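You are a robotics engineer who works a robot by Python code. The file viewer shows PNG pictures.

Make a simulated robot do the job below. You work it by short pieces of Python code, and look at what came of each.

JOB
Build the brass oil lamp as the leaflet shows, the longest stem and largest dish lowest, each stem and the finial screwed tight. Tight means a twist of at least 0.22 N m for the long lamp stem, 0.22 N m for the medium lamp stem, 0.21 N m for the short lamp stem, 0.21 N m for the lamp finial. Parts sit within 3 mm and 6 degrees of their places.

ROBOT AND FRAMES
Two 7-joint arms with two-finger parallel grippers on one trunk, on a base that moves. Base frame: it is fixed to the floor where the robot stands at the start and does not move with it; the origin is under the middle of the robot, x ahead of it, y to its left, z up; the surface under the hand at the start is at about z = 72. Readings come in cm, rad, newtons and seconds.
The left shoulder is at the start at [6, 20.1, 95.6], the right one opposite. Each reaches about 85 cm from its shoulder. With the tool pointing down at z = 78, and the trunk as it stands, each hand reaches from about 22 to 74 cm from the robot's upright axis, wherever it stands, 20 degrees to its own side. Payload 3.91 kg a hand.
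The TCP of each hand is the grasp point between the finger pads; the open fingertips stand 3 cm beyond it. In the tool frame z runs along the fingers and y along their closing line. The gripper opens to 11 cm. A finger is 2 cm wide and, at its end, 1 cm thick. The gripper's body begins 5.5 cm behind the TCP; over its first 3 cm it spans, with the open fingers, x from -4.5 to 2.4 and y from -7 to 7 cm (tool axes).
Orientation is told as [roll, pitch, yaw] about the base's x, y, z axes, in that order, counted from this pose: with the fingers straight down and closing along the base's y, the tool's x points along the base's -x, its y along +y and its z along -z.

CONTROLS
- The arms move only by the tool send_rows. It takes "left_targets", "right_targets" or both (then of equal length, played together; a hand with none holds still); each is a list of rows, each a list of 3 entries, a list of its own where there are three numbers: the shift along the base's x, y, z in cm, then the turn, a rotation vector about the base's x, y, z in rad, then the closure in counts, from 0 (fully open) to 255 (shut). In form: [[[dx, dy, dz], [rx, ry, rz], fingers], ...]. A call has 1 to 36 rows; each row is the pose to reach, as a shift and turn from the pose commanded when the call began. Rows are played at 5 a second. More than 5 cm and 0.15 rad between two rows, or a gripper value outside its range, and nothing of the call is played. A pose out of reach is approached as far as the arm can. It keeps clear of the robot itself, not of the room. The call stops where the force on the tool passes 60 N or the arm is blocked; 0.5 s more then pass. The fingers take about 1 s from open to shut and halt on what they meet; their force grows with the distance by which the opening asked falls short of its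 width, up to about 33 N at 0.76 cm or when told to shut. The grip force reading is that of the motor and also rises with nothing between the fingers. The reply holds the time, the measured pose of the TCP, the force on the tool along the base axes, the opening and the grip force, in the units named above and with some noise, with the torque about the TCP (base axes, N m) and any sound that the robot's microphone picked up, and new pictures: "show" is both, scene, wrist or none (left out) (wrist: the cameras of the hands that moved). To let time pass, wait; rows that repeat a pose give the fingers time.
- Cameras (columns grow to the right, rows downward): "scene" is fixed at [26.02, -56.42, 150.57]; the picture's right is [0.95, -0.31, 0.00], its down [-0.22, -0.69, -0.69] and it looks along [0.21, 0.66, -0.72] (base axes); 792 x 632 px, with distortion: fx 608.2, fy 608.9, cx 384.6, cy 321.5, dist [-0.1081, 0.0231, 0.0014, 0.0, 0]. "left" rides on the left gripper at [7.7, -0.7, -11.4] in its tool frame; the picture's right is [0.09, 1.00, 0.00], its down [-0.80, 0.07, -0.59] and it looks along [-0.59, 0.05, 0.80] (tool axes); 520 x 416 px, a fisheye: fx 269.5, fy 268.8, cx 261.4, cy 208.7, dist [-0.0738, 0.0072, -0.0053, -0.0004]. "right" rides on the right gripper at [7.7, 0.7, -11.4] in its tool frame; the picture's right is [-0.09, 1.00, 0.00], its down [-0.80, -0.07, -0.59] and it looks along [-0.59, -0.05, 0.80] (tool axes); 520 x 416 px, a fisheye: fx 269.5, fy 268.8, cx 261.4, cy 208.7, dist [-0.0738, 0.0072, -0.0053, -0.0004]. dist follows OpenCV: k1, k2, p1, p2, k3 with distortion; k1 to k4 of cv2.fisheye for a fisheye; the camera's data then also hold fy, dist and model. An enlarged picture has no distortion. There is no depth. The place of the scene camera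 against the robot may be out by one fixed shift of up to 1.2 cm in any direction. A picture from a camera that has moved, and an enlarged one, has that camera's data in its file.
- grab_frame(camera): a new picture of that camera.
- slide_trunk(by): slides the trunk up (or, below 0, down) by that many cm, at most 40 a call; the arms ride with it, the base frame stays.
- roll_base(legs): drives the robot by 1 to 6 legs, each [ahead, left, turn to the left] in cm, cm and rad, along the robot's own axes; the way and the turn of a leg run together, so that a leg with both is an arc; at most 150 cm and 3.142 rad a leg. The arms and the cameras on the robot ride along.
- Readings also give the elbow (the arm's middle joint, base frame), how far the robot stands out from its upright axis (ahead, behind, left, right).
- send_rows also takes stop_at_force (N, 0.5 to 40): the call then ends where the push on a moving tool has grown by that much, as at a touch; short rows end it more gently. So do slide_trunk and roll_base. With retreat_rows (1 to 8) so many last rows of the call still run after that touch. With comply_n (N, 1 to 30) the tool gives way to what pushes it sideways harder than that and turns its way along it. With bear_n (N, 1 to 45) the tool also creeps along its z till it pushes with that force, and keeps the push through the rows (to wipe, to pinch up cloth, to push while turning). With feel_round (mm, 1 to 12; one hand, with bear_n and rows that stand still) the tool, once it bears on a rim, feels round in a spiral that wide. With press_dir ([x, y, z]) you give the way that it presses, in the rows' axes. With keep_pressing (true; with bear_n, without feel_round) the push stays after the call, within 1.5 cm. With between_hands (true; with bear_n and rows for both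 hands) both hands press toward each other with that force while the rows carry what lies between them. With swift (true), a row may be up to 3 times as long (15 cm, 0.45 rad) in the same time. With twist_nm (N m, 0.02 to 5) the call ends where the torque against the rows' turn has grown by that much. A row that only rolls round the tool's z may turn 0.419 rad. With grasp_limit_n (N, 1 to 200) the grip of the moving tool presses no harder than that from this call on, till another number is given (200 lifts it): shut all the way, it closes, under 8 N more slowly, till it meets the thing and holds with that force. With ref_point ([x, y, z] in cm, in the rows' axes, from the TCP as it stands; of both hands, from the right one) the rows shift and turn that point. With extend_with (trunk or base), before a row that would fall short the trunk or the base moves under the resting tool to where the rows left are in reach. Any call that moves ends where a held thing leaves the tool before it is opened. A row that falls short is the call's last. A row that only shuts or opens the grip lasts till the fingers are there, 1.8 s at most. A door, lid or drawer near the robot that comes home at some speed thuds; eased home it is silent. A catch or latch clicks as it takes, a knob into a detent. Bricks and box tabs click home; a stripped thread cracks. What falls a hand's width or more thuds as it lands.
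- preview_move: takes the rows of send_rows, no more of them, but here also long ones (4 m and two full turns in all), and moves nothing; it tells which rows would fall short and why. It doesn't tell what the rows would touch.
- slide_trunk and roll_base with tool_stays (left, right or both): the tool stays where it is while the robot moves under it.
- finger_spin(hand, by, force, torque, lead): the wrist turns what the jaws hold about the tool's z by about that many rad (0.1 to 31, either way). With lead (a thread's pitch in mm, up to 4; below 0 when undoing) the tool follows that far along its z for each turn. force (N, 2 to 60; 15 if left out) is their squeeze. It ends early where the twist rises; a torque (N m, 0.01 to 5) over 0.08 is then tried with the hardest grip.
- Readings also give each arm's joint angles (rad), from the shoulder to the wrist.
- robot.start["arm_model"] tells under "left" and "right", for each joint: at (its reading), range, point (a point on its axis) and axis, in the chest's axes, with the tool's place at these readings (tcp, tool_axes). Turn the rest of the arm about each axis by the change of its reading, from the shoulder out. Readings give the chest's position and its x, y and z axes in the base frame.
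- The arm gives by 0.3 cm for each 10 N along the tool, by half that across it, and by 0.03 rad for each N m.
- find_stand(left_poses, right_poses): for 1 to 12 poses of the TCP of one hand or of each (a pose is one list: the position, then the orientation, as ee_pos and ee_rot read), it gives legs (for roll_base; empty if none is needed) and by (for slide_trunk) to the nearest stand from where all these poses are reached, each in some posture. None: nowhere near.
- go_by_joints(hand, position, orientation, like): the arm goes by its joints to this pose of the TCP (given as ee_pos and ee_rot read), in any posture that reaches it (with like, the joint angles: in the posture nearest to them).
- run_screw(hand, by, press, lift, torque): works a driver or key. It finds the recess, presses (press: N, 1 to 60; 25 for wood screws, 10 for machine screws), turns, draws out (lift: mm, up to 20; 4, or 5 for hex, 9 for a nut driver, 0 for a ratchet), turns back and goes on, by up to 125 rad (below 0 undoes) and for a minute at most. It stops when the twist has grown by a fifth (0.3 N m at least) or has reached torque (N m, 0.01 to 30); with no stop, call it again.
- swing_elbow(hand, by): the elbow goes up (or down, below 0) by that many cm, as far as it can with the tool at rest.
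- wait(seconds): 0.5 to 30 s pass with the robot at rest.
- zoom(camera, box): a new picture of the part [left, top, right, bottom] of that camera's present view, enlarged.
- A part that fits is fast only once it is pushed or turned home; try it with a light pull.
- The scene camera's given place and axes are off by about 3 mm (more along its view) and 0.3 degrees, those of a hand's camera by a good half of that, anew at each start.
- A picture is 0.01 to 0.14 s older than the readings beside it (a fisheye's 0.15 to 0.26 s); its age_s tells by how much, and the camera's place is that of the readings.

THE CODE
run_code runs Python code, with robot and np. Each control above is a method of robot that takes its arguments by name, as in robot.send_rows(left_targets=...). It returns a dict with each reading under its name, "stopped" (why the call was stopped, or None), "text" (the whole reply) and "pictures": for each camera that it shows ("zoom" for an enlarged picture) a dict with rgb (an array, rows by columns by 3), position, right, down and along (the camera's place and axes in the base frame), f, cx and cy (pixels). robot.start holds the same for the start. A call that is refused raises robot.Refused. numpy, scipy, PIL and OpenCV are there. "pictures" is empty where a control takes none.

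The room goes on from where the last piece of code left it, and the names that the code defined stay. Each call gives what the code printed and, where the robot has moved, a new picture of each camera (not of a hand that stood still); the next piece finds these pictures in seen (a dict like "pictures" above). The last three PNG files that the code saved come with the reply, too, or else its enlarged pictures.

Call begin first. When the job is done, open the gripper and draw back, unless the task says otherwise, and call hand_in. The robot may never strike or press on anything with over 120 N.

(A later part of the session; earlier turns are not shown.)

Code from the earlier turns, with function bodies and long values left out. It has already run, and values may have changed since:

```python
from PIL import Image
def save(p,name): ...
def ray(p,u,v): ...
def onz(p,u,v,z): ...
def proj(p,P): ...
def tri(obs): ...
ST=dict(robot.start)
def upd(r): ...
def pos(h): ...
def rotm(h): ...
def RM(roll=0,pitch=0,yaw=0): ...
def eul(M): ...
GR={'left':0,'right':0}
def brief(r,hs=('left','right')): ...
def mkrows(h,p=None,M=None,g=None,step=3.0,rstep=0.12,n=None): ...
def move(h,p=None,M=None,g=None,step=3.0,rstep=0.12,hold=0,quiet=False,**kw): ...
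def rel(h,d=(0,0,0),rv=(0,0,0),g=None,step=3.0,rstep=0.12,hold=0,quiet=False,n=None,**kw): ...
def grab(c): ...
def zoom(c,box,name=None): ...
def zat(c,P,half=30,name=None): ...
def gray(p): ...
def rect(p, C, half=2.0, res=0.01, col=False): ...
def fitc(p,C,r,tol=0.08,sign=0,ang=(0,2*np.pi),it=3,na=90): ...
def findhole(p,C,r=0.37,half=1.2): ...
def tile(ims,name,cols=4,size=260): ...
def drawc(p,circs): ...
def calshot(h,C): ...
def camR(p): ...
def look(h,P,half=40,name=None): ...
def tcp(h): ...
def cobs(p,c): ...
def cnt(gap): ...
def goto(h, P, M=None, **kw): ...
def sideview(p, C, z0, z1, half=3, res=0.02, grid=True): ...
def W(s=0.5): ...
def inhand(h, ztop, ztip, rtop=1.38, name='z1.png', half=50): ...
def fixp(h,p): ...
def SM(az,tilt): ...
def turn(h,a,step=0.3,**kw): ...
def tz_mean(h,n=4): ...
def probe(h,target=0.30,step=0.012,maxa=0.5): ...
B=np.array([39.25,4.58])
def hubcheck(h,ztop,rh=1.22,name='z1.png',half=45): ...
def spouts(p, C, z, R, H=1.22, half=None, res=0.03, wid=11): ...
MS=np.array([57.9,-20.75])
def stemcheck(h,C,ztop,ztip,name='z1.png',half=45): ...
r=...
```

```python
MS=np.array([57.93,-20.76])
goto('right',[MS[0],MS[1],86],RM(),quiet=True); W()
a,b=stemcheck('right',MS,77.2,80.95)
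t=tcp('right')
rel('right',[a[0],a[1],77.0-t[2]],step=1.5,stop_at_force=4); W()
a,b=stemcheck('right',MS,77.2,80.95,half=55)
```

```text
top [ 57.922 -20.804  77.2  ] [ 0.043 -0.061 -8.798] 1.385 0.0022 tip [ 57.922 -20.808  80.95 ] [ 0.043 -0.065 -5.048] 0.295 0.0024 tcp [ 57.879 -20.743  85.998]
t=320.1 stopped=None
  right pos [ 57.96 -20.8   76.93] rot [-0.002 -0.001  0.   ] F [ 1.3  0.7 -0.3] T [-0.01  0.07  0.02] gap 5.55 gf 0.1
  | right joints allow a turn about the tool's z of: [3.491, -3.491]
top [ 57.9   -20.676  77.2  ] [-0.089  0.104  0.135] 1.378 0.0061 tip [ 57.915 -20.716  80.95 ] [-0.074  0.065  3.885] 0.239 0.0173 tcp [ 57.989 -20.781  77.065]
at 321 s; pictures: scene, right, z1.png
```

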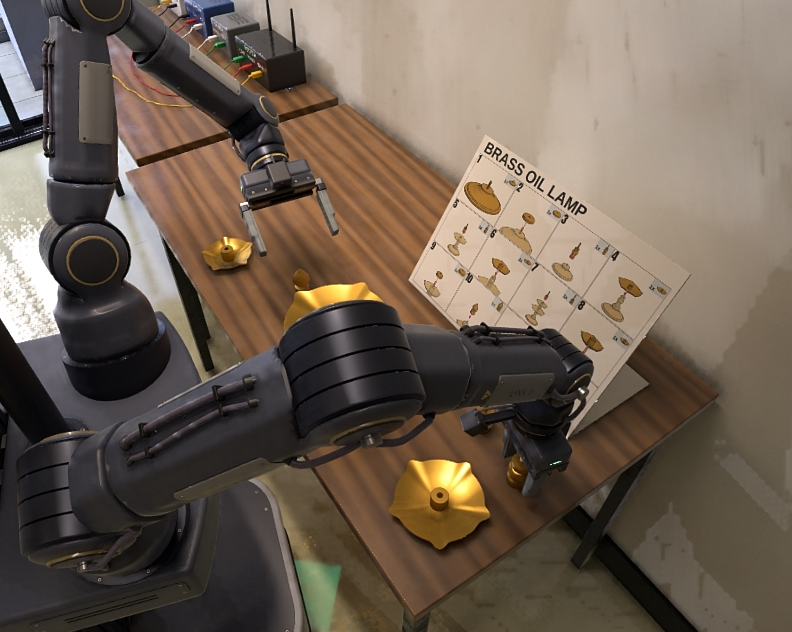

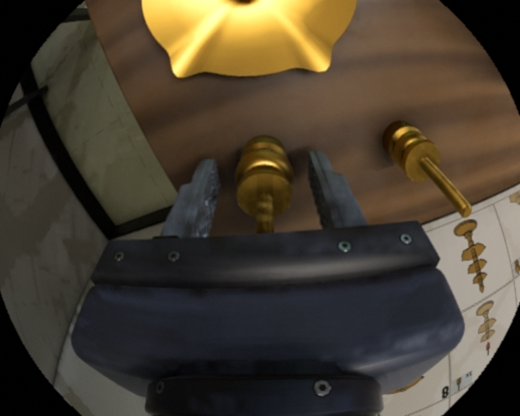

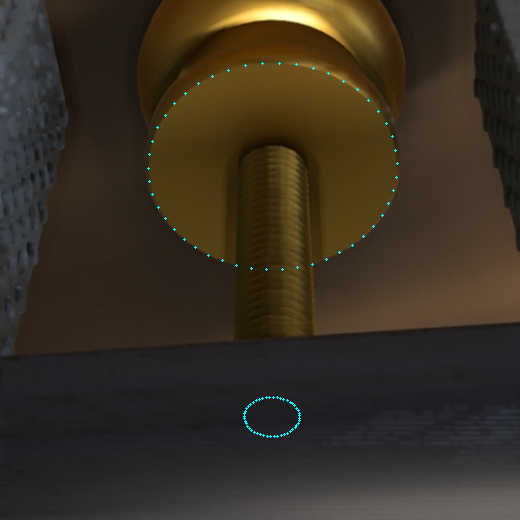

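```python
rel('right',[-0.06,0.08,0],quiet=True)
rel('right',g=255,hold=3); W()
t=tcp('right'); dz=77.2-t[2]; print(dz)
a,b=stemcheck('right',t,77.2,80.95,half=55)
rel('right',[0,0,1.2],n=8,hold=2); W()
t=tcp('right'); a,b=stemcheck('right',t,t[2]+dz,t[2]+dz+3.75,half=55)
```

```text
t=322.7 stopped=None
  right pos [ 57.98 -20.82  77.05] rot [-0.004  0.003 -0.001] F [-2.2 -0.8  2.6] T [-0.06  0.03 -0.04] gap 3.30 gf 33.3
  | right joints allow a turn about the tool's z of: [3.491, -3.491]
0.11588327065238957
top [ 57.904 -20.797  77.2  ] [-0.043  0.015  0.116] 1.366 0.0065 tip [ 57.925 -20.87   80.95 ] [-0.022 -0.058  3.866] 0.263 0.0172 tcp [ 57.947 -20.812  77.084]
t=325.5 stopped=None
  right pos [ 57.85 -20.81  78.23] rot [-0.002  0.001 -0.001] F [-0.2  0.2 -3.4] T [-0.01 -0.03 -0.03] gap 3.30 gf 33.3
  | right joints allow a turn about the tool's z of: [3.491, -3.491]
top [ 57.82  -20.833  78.392] [-0.041  0.015  0.116] 1.367 0.0067 tip [ 57.83  -20.898  82.142] [-0.031 -0.05   3.866] 0.271 0.0219 tcp [ 57.861 -20.848  78.276]
at 326 s; pictures: scene, right, z1.png
```

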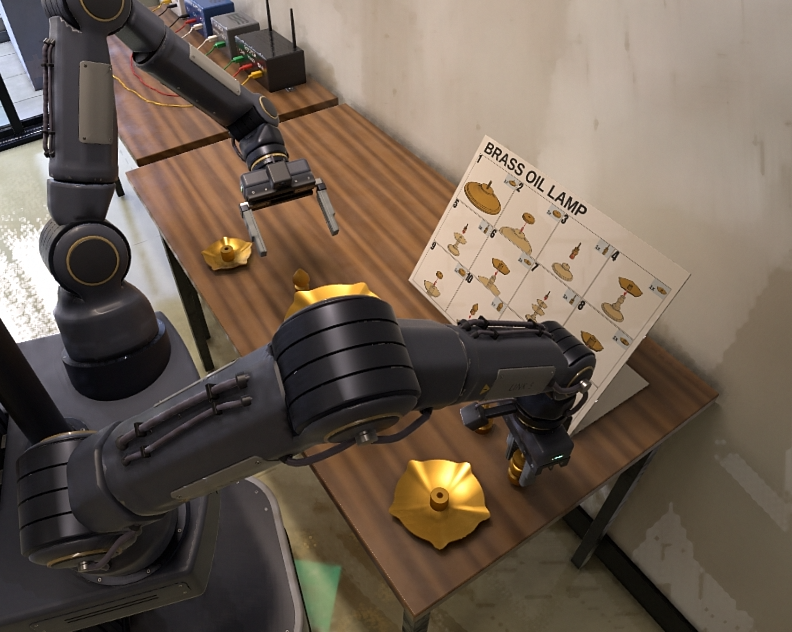

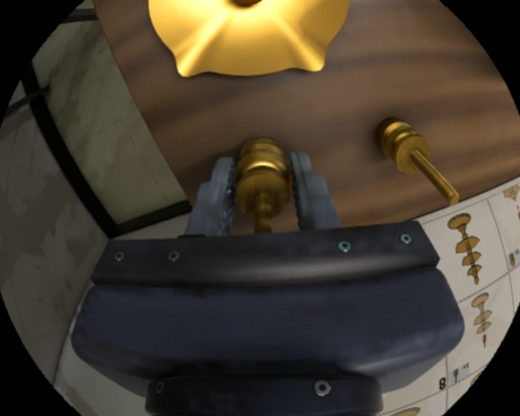

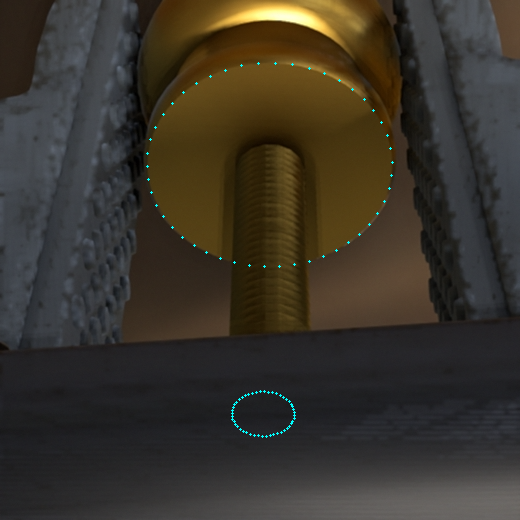

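```python
rel('right',[0,0,17.5],step=0.9,quiet=True)
goto('right',[B[0]+0.03,B[1]-0.02,95.5],RM(yaw=0.6),step=1.3)
goto('right',[B[0]+0.03,B[1]-0.02,93.9],step=0.5); W()
t=tcp('right'); a,b=stemcheck('right',t,t[2]+dz,t[2]+dz+3.75,half=55)
s6=look('left',[B[0],B[1],90],40)
Image.fromarray(sideview(s6,B,85.5,94,half=3,res=0.0125)).save('z2.png'); print(s6['position'])
pr=look('right',[B[0],B[1],86],130); az,I=spouts(pr,B,86.2,7.7); Image.fromarray(I).save('z3.png')
```

```text
t=336.0 stopped=None
  right pos [39.35  4.47 95.39] rot [0.004 0.002 0.601] F [ 0.3 -0.3 -2.8] T [-0.02  0.   -0.02] gap 3.30 gf 33.3
  | right joints allow a turn about the tool's z of: [3.84, -3.84]
t=337.1 stopped=None
  right pos [39.31  4.63 94.01] rot [0.004 0.004 0.601] F [ 0.3  0.1 -2.7] T [-0.01  0.02 -0.01] gap 3.30 gf 33.2
  | right joints allow a turn about the tool's z of: [3.84, -3.84]
top [39.123  4.6   94.148] [-0.107 -0.042  0.116] 1.41 0.0076 tip [39.067  4.607 97.898] [-0.164 -0.035  3.866] 0.249 0.0196 tcp [39.231  4.642 94.032]
[34.582 35.505 89.937]
dish centre 38.98576596213951 4.583101371137515 az 47.4 R 7.63 score 7.93
at 338 s; pictures: scene, right, z1.png, z2.png, z3.png
```

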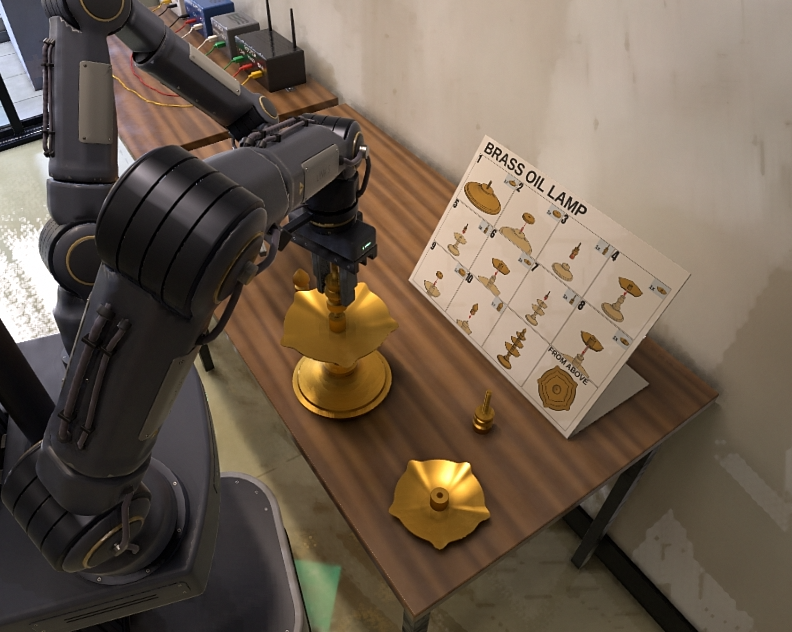

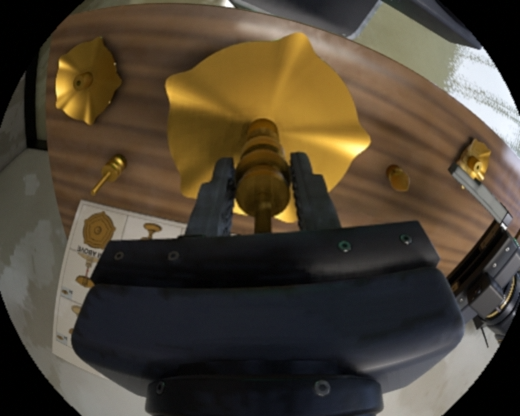

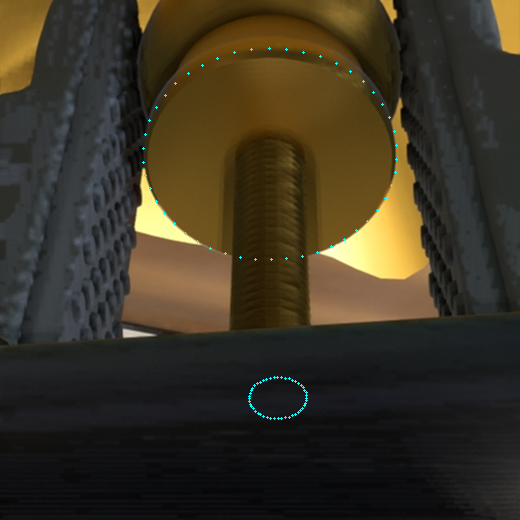

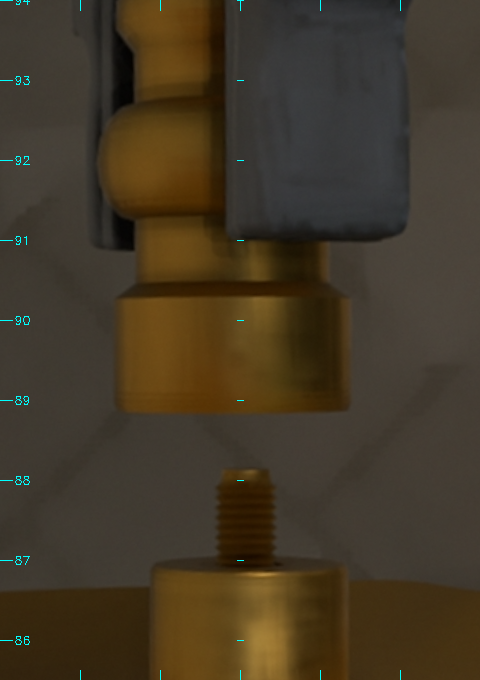

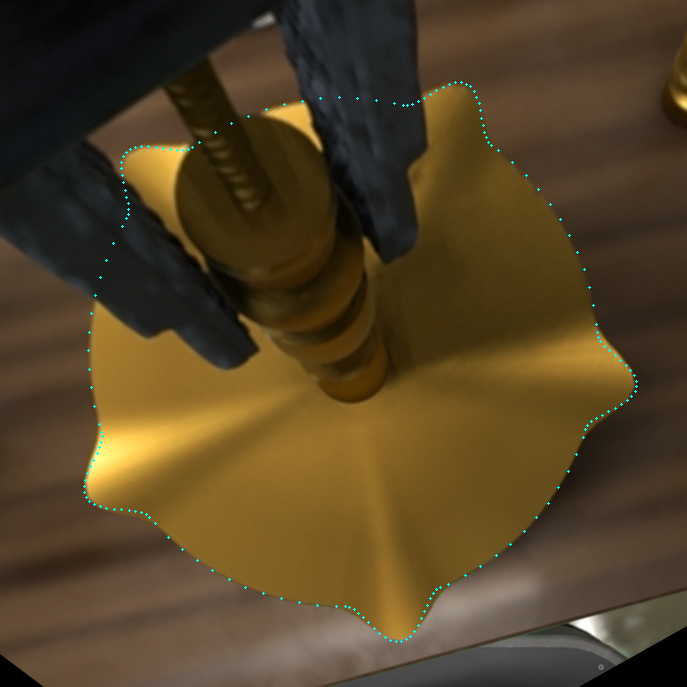

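```python
rel('right',[-0.17,-0.02,-0.5],step=0.3,quiet=True); W()
s6=look('left',[B[0],B[1],88.5],30)
r=rel('right',[0,0,-1.5],n=15,stop_at_force=5); W(); print(tcp('right'))
s7=look('left',[B[0],B[1],88.5],30)
Image.fromarray(np.hstack([sideview(s,B,85.5,92,half=2.5,res=0.0125) for s in (s6,s7)])).save('z2.png')
```

```text
t=342.1 stopped=stopped in row 14 (right hand): the force on the tool changed by as much as was asked; the commanded pose now lies on the row's line, as far along as the tool got
  right pos [39.18  4.5  92.49] rot [0.001 0.003 0.6  ] F [ 1.2  0.4 -4.4] T [-0.06 -0.08  0.03] gap 3.30 gf 33.3
  | right joints allow a turn about the tool's z of: [3.84, -3.84]
  | stopped in row 14 (right hand): the force on the tool changed by as much as was asked; the commanded pose now lies on the row's line, as far along as the tool got
[39.16   4.45  92.501]
at 343 s; pictures: scene, right, z2.png
```

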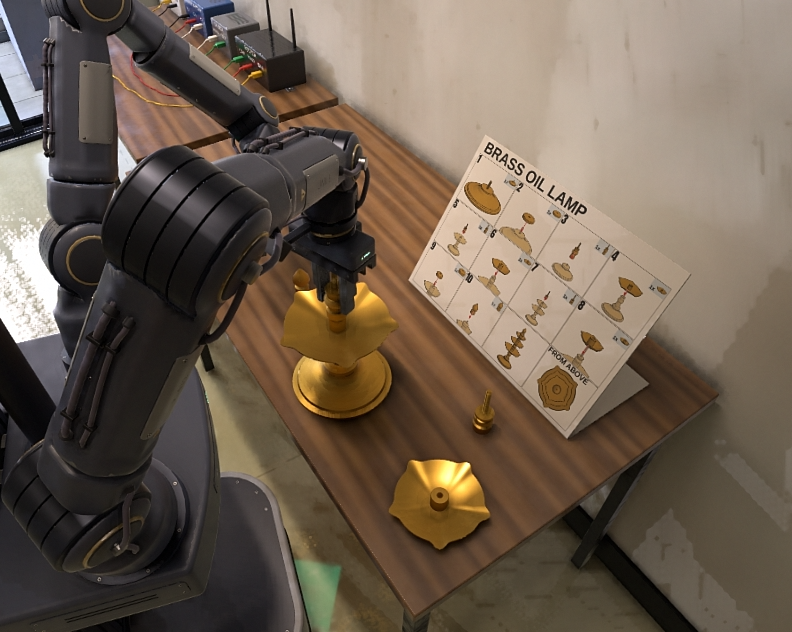

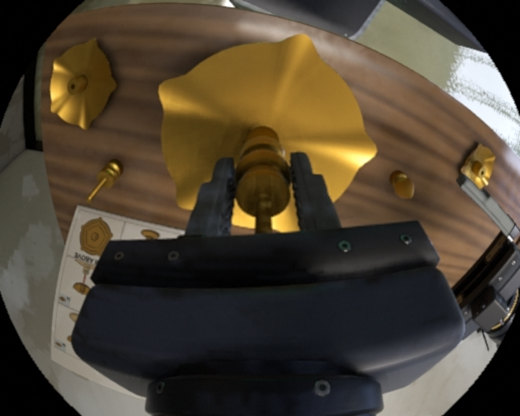

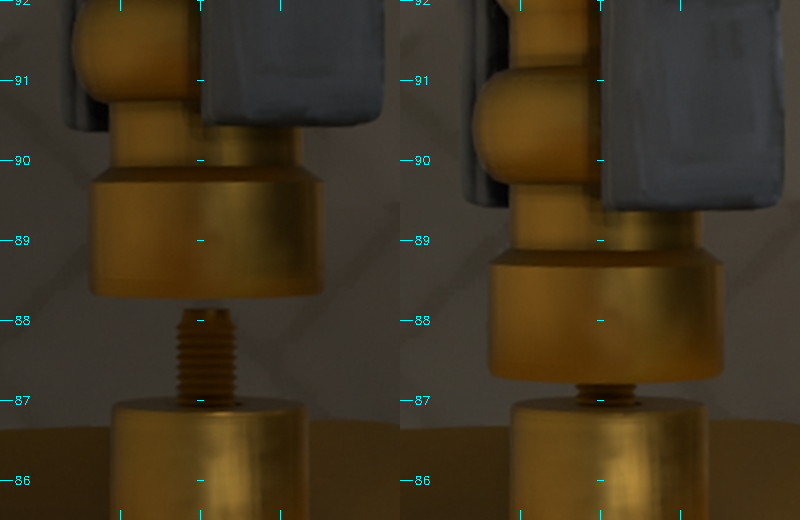

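```python
import time; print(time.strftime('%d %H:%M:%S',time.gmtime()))
rel('right',[0.01,0.0,0],quiet=True)
r=turn('right',3.0,step=0.14,bear_n=4,twist_nm=0.12); W()
s8=look('left',[B[0],B[1],88.5],30)
r=upd(robot.finger_spin(hand='right',by=13,lead=1.25,force=12)); brief(r,('right',)); W()
s9=look('left',[B[0],B[1],88.5],30)
Image.fromarray(np.hstack([sideview(s,B,85.5,92,half=2.5,res=0.0125) for s in (s7,s8,s9)])).save('z2.png')
pr=look('right',[B[0],B[1],86],130); az,I=spouts(pr,[39.1,4.6],86.1,7.65); Image.fromarray(I).save('z3.png')
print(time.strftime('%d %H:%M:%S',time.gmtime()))
```

```text
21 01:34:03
t=347.8 stopped=None
  right pos [39.22  4.62 92.4 ] rot [ 0.002  0.001 -2.397] F [1.7 2.4 0.8] T [0.05 0.04 0.02] gap 3.30 gf 32.9
  | right joints allow a turn about the tool's z of: [0.698, -6.283]
t=409.3 stopped=None
  right pos [39.2   4.55 92.27] rot [-0.017  0.002  0.285] F [ 0.6 -0.6  0.1] T [0.   0.04 0.  ] gap 5.12 gf 0.0
  | fingers rolled: 13.003
  | strokes: 6
dish centre 39.034349266940005 4.592850401937922 az 47.2 R 7.69 score 7.03
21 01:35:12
at 410 s; pictures: scene, right, z2.png, z3.png
```

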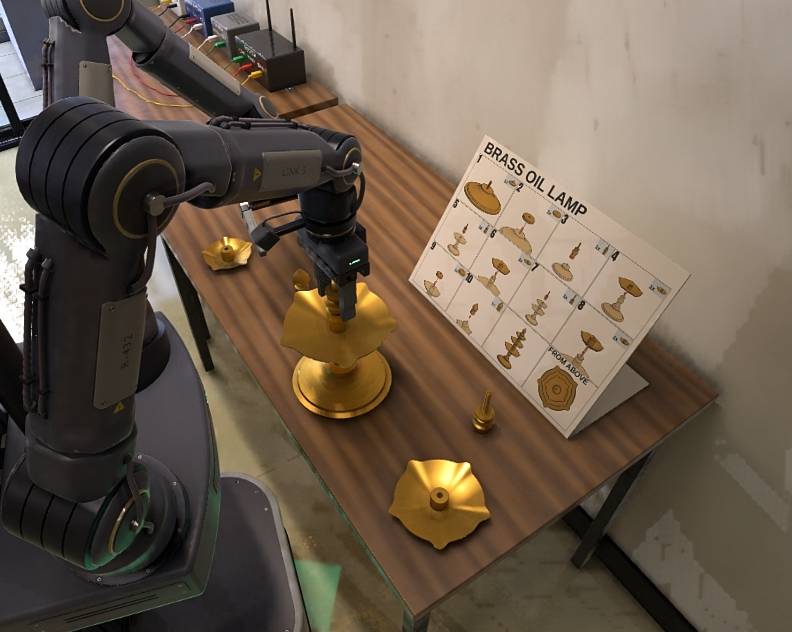

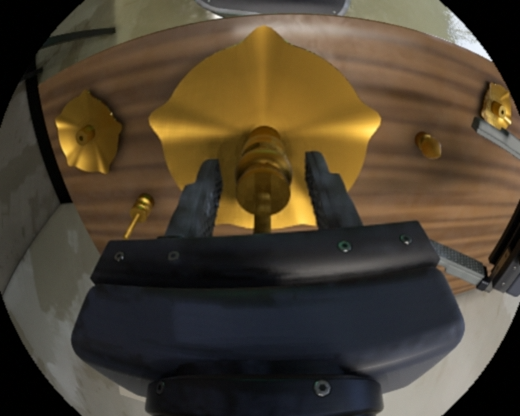

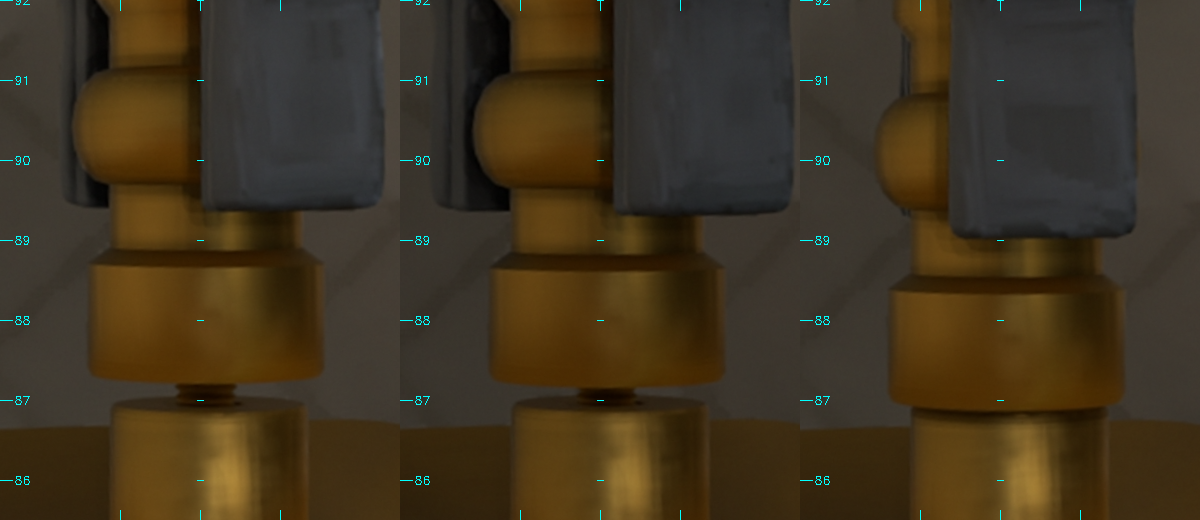

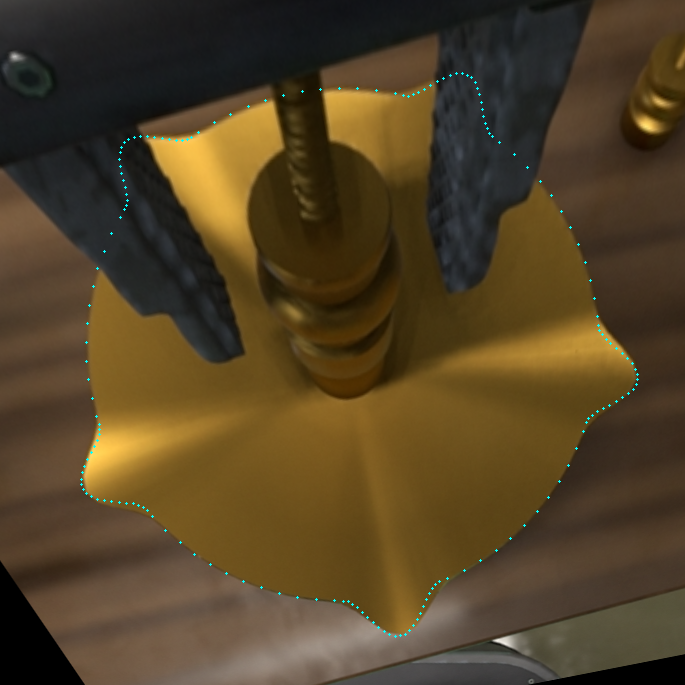

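```python
GR['right']=cnt(5.1)
move('right',None,RM(yaw=1.6),rstep=0.14); W()
t=tcp('right'); a,b=stemcheck('right',t,86.95+5.2+0.07,95.9,half=55)
```

```text
t=412.4 stopped=None
  right pos [39.22  4.59 92.29] rot [0.004 0.002 1.604] F [-0.4 -0.2 -0.5] T [-0.02  0.02 -0.01] gap 5.12 gf 0.0
  | right joints allow a turn about the tool's z of: [4.712, -2.793]
top [39.131  4.51  92.22 ] [-0.045 -0.119 -0.111] 1.415 0.002 tip [39.209  4.52  95.9  ] [ 0.033 -0.108  3.569] 0.274 0.0243 tcp [39.175  4.629 92.331]
at 413 s; pictures: scene, right, z1.png
```

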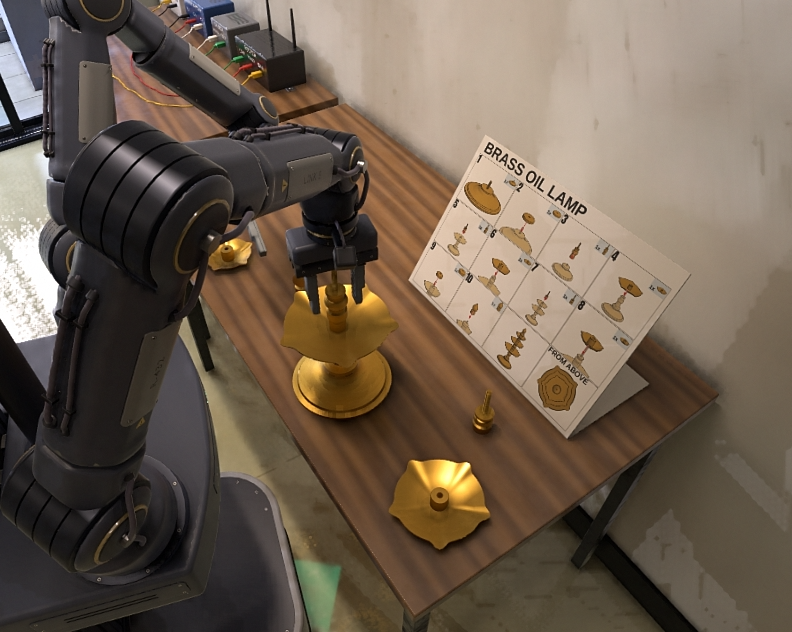

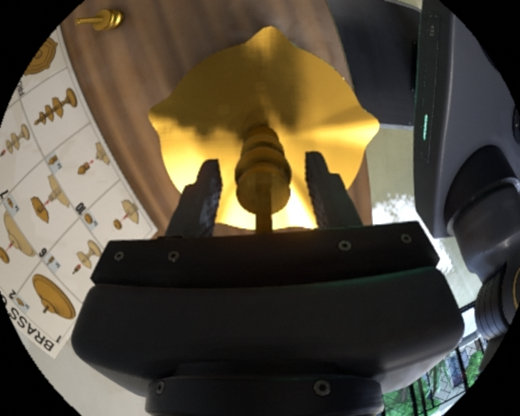

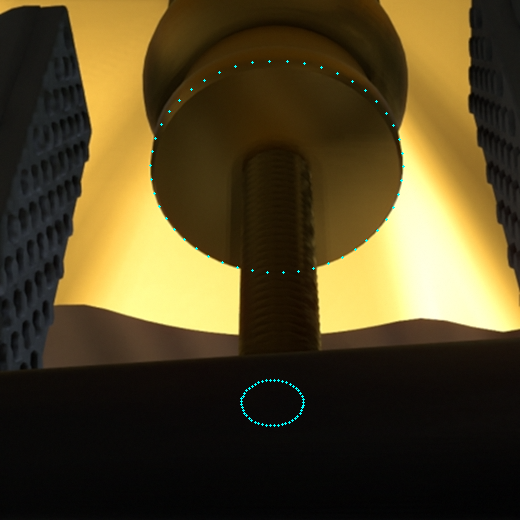

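```python
rel('right',[-0.04,-0.05,-0.1],quiet=True)
rel('right',g=255,hold=3,grasp_limit_n=200)
for i in range(3):
    r=turn('right',1.44,step=0.04,bear_n=3,twist_nm=0.1)
    if r['stopped']: break
W()
pr=look('right',[B[0],B[1],86],130); az,I=spouts(pr,[39.1,4.6],86.1,7.65); Image.fromarray(I).save('z3.png')
```

```text
t=414.8 stopped=None
  right pos [39.22  4.55 92.06] rot [0.006 0.003 1.601] F [0.6 0.4 0.6] T [ 0.03 -0.02  0.01] gap 3.29 gf 33.1
  | right joints allow a turn about the tool's z of: [4.712, -2.793]
t=422.5 stopped=None
  right pos [39.17  4.58 92.03] rot [0.005 0.005 0.157] F [-2.4  0.2  4. ] T [0.   0.05 0.02] gap 3.29 gf 32.6
  | right joints allow a turn about the tool's z of: [3.316, -4.189]
t=430.3 stopped=None
  right pos [39.17  4.68 92.11] rot [ 0.003  0.003 -1.28 ] F [-3.1  2.5  2. ] T [ 0.05 -0.09 -0.05] gap 3.29 gf 32.7
  | right joints allow a turn about the tool's z of: [1.92, -5.76]
t=431.3 stopped=stopped in row 3 (right hand): the torque grew by the amount asked; the commanded pose is now the measured one
  right pos [39.17  4.67 92.11] rot [ 0.005  0.006 -1.348] F [0.1 0.3 0.4] T [ 0.03 -0.08 -0.11] gap 3.29 gf 32.7
  | right joints allow a turn about the tool's z of: [1.745, -5.76]
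  | stopped in row 3 (right hand): the torque grew by the amount asked; the commanded pose is now the measured one
dish centre 39.08857941204463 4.7017197358513565 az 47.6 R 7.63 score 6.75
at 432 s; pictures: scene, right, z3.png
```

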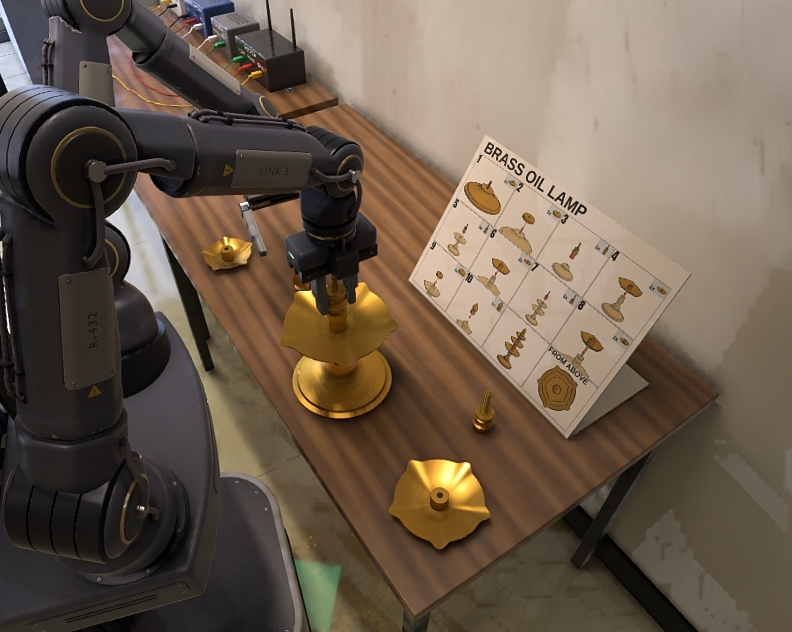

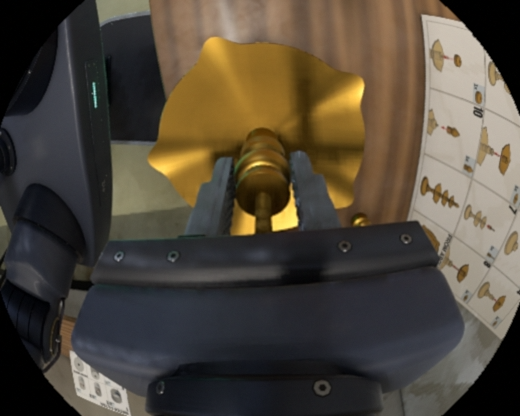

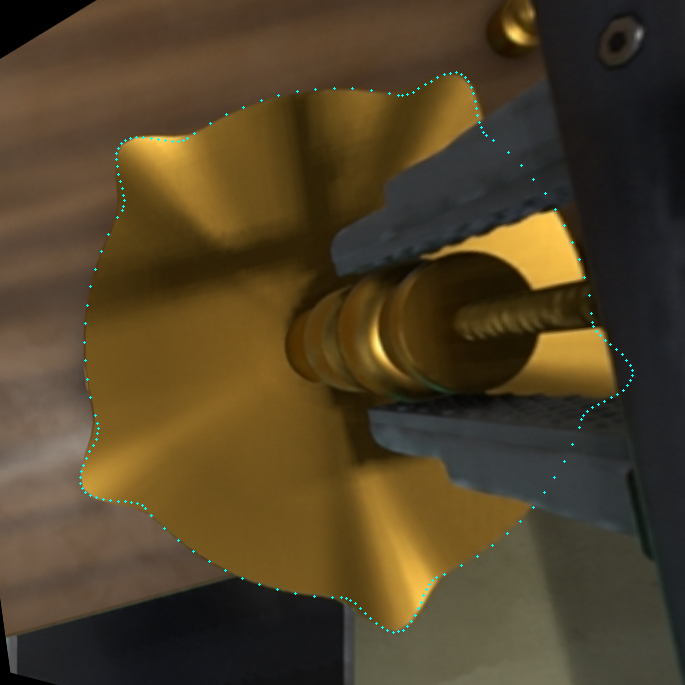

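```python
def steps(h,step,n,target,hold=1,**kw):
    for i in range(n):
        r=rel(h,rv=[0,0,-step],n=1,hold=hold,quiet=True,**kw)
        snd=[l for l in r['text'].split('\n') if 'ound' in l or 'crack' in l or 'heard' in l]
        print('%.1f yaw %.3f'%(r['time'],r[h+'_ee_rot'][2]),'T',r[h+'_torque'],'F',r[h+'_force'],r['stopped'] or '',snd or '')
        if r[h+'_torque'][2]>=target or snd: return True
    return False
steps('right',0.02,20,0.15)
```

```text
432.4 yaw -1.352 T [0.06, -0.03, 0.11] F [0.9, -1.5, -0.1]  
432.9 yaw -1.377 T [0.03, -0.01, 0.09] F [1.2, -1.6, 0.2]  
433.4 yaw -1.391 T [0.02, -0.13, 0.12] F [-1.0, -1.3, 0.2]  
433.9 yaw -1.415 T [0.03, -0.04, 0.16] F [0.4, -1.6, -0.1]
at 434 s; pictures: scene, right
```

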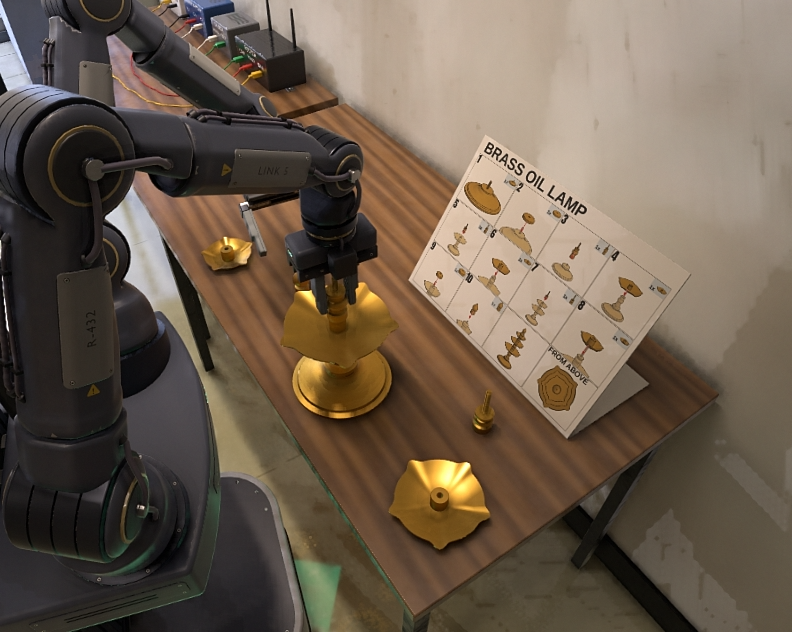

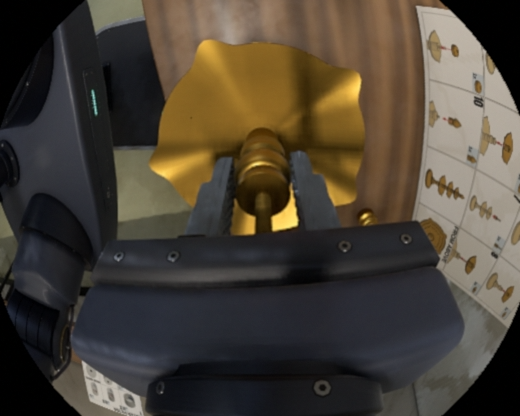

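```python
steps('right',0.02,25,0.33)
print([W()['right_torque'][2] for i in range(4)])
pr=look('right',[B[0],B[1],86],130); az,I=spouts(pr,[39.1,4.6],86.1,7.65); Image.fromarray(I).save('z3.png')
```

```text
434.6 yaw -1.432 T [0.01, -0.07, 0.14] F [-2.2, -0.8, 1.3]  
435.1 yaw -1.458 T [-0.01, -0.09, 0.14] F [-2.6, -0.3, 0.2]  
435.6 yaw -1.475 T [0.03, -0.1, 0.12] F [-3.4, -0.6, 0.5]  
436.1 yaw -1.491 T [0.03, -0.08, 0.17] F [-3.1, -0.1, 0.0]  
436.6 yaw -1.513 T [0.03, -0.04, 0.19] F [0.0, -0.6, -1.0]  
437.2 yaw -1.535 T [0.04, -0.05, 0.18] F [0.4, -1.3, 0.9]  
437.7 yaw -1.552 T [0.02, -0.03, 0.19] F [1.3, -1.2, 0.3]  
438.2 yaw -1.574 T [0.0, -0.04, 0.21] F [1.4, -1.3, -0.3]  
438.7 yaw -1.594 T [0.0, -0.03, 0.2] F [1.3, -0.4, -0.3]  
439.2 yaw -1.613 T [0.03, -0.05, 0.17] F [1.5, 0.1, -0.6]  
439.9 yaw -1.634 T [0.0, -0.1, 0.17] F [-1.4, -0.7, 0.0]  
440.3 yaw -1.655 T [0.0, 0.02, 0.23] F [0.1, -1.7, -0.7]  
440.8 yaw -1.673 T [-0.03, -0.02, 0.22] F [1.5, -1.0, 0.6]  
441.3 yaw -1.692 T [0.0, -0.03, 0.23] F [1.6, -1.9, -0.3]  
441.8 yaw -1.711 T [0.01, -0.06, 0.24] F [1.8, -0.9, -0.3]  
442.3 yaw -1.731 T [0.01, -0.04, 0.24] F [3.5, 0.9, 0.5]  
442.8 yaw -1.751 T [0.02, -0.03, 0.26] F [2.2, 0.2, 0.7]  
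443.3 yaw -1.769 T [-0.04, -0.07, 0.26] F [3.2, -1.1, 1.8]  
443.8 yaw -1.789 T [-0.01, -0.08, 0.25] F [1.8, -1.2, -0.4]  
444.3 yaw -1.809 T [0.0, -0.02, 0.28] F [2.2, -1.0, 0.1]  
445.0 yaw -1.832 T [-0.03, -0.03, 0.28] F [2.5, -1.5, 0.4]  
445.4 yaw -1.852 T [-0.02, -0.01, 0.26] F [3.6, 1.2, 0.8]  
445.9 yaw -1.870 T [0.03, -0.03, 0.3] F [3.2, 1.5, 0.8]  
446.4 yaw -1.890 T [-0.03, -0.05, 0.33] F [1.4, -0.7, -0.2]  
[0.26, 0.23, 0.2, 0.16]
dish centre 39.11452299165008 4.666488320304913 az 45.9 R 7.67 score 9.01
at 448 s; pictures: scene, right, z3.png
```

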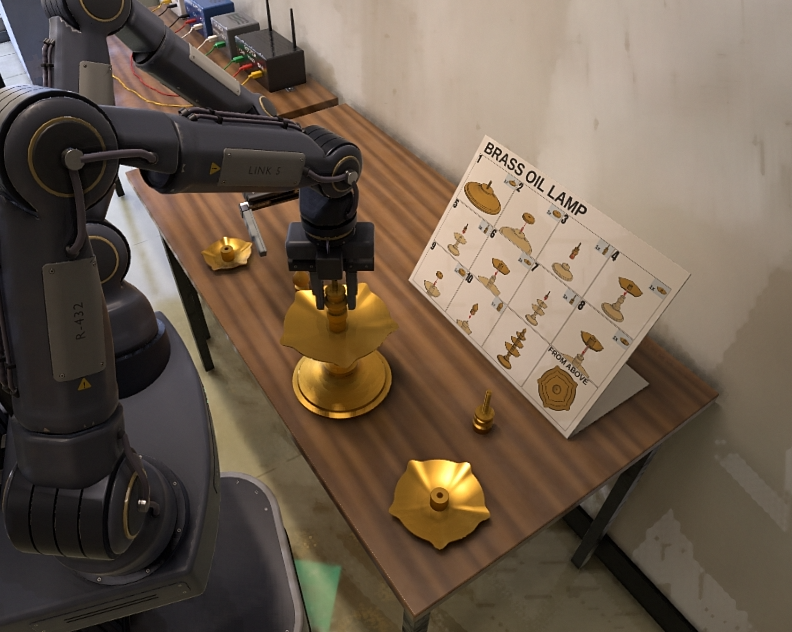

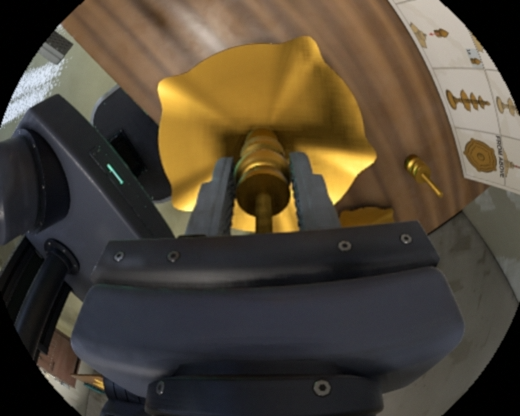

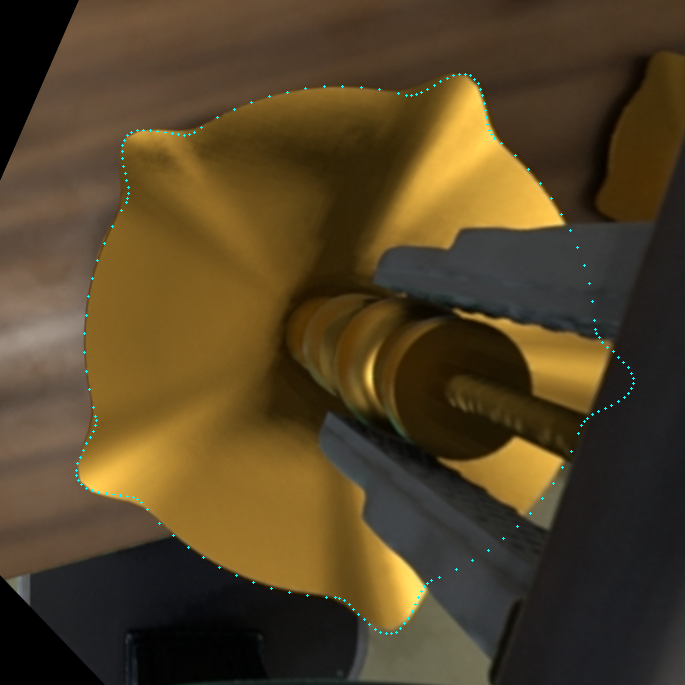

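```python
steps('right',0.02,9,0.38)
rel('right',rv=[0,0,0.008],n=1,quiet=True)
rel('right',g=cnt(5.2),hold=2,quiet=True); W()
s9=look('left',[B[0],B[1],91],50)
Image.fromarray(sideview(s9,B,85,97,half=3,res=0.02)).save('z2.png')
rel('right',[0,0,9],step=2,quiet=True)
move('right',None,RM(yaw=0),rstep=0.14,g=0,quiet=True); W()
pr=look('right',[B[0],B[1],86],110); az,I=spouts(pr,[39.1,4.6],86.1,7.65); Image.fromarray(I).save('z3.png')
a,b=stemcheck('right',[39.12,4.6],92.12,95.87)
```

```text
448.9 yaw -1.906 T [0.0, -0.03, 0.35] F [1.8, -2.0, 0.0]  
449.5 yaw -1.932 T [0.03, -0.06, 0.34] F [2.2, -1.9, 0.3]  
449.9 yaw -1.948 T [-0.05, -0.01, 0.32] F [2.1, -1.8, 0.8]  
450.5 yaw -1.969 T [-0.01, -0.02, 0.35] F [2.6, 0.9, -0.8]  
451.0 yaw -1.990 T [0.0, -0.01, 0.34] F [2.6, -0.5, -0.7]  
451.6 yaw -2.014 T [0.0, -0.02, 0.32] F [2.6, 0.7, -0.1]  
452.0 yaw -2.028 T [0.01, -0.03, 0.31] F [2.0, -1.3, -1.2]  
452.5 yaw -2.044 T [0.04, -0.05, 0.36] F [3.0, 0.0, -0.1]  
453.0 yaw -2.069 T [-0.06, -0.14, 0.41] F [3.1, 1.2, 0.0]  
dish centre 39.10174712298573 4.600397866193565 az 45.3 R 7.73 score 7.66
top [39.204  4.592 92.12 ] [ 0.088 -0.038 -9.071] 1.409 0.0071 tip [39.188  4.578 95.87 ] [ 0.072 -0.051 -5.321] 0.295 0.0046 tcp [ 39.116   4.629 101.191]
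at 460 s; pictures: scene, right, z2.png, z3.png, z1.png
```

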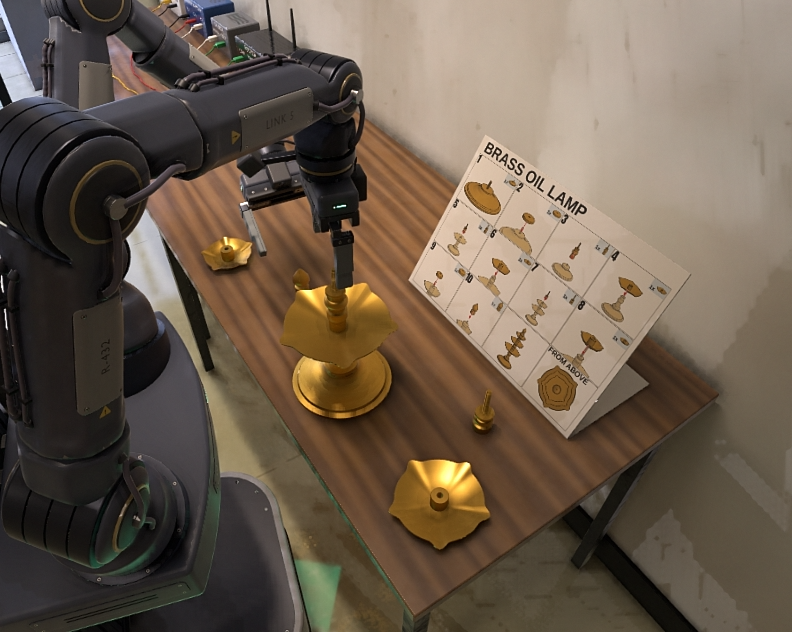

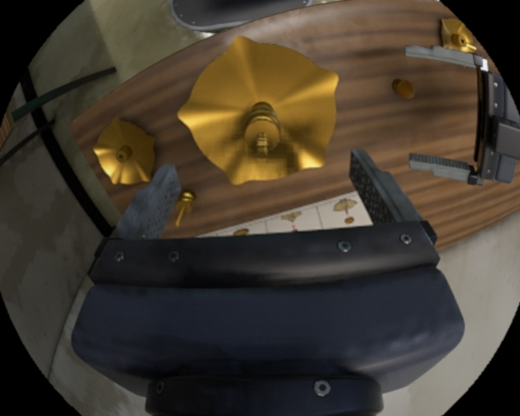

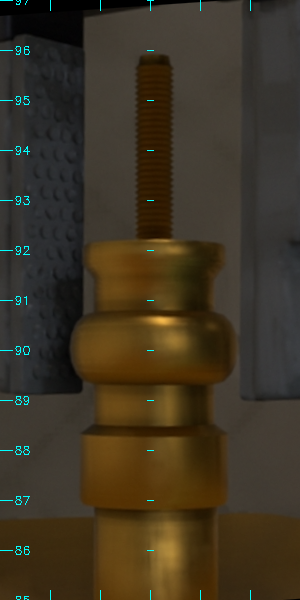

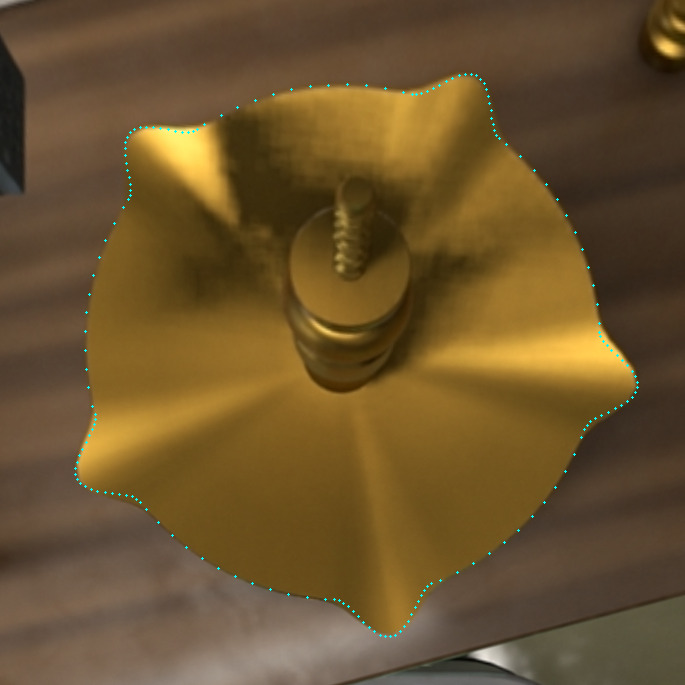

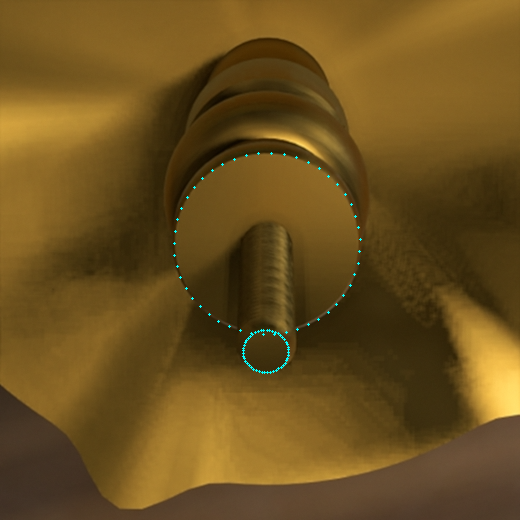

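```python
MD=np.array([45.97,-20.7])
move('right',[46,-18,101],quiet=True)
goto('right',[MD[0],MD[1],85],RM(),quiet=True); W()
pd=look('right',[MD[0],MD[1],73.5],90)
az,I=spouts(pd,MD,73.7,6.1,H=1.0,res=0.025); Image.fromarray(I).save('z1.png')
hh=findhole(pd,[MD[0],MD[1],74.55],0.43); print(hh,pd['tcp'])
```

```text
dish centre 45.974130136069896 -20.71160158080514 az 32.1 R 6.14 score 5.43
(array([ 46.054, -20.72 ,  74.55 ]), np.float64(0.42589285360846124), 0.007584509328094652, 0.8747566342353821) [ 46.127 -20.532  84.907]
at 465 s; pictures: scene, right, z1.png
```

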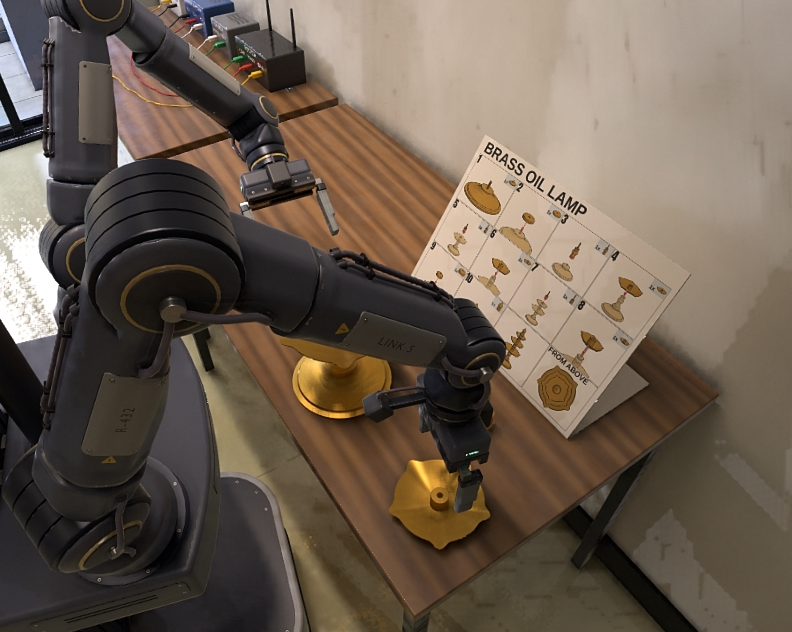

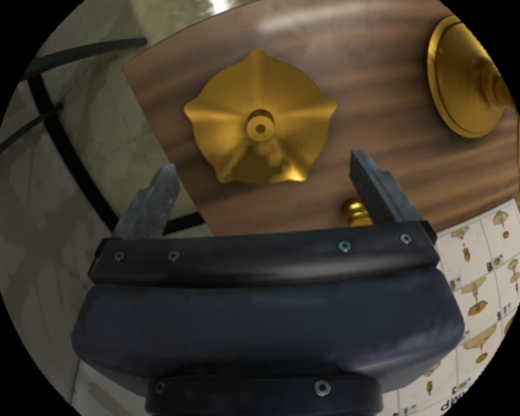

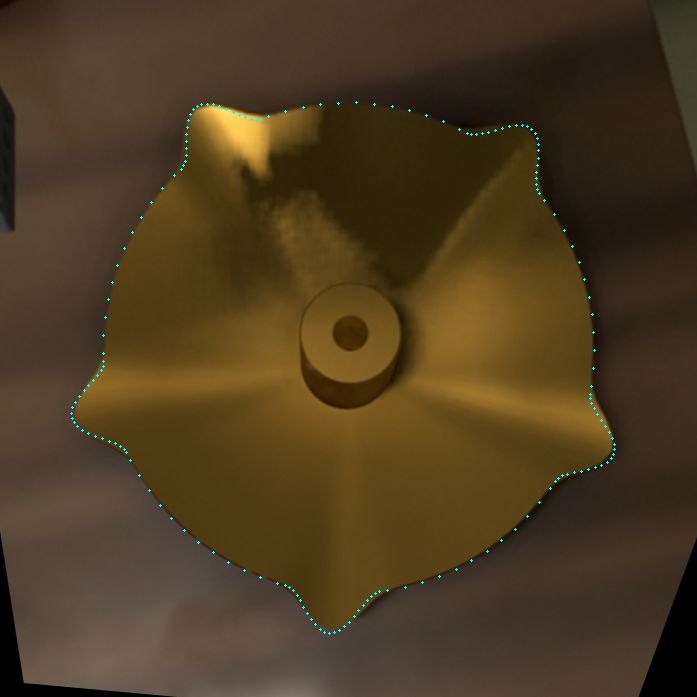

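```python
rel('right',[hh[0][0]-pd['tcp'][0]-0.03,hh[0][1]-pd['tcp'][1],-6],g=cnt(4.2),step=1.5,hold=2,quiet=True)
t=tcp('right'); rel('right',[0,0,75.9-t[2]],step=0.3,stop_at_force=3); W()
d=hubcheck('right',74.53,1.19)
```

```text
t=468.7 stopped=None
  right pos [ 46.07 -20.92  75.77] rot [-0.002  0.003  0.   ] F [-1.2 -0.2 -1.2] T [ 0.   -0.01 -0.02] gap 4.18 gf 0.1
  | right joints allow a turn about the tool's z of: [3.84, -3.84]
hub-tcp [-0.048  0.086 -1.322] 1.187 0.008 hole-tcp [-0.049  0.078 -1.322] 0.431 0.0022 tcp [ 46.005 -20.842  75.852]
at 469 s; pictures: scene, right, z1.png
```

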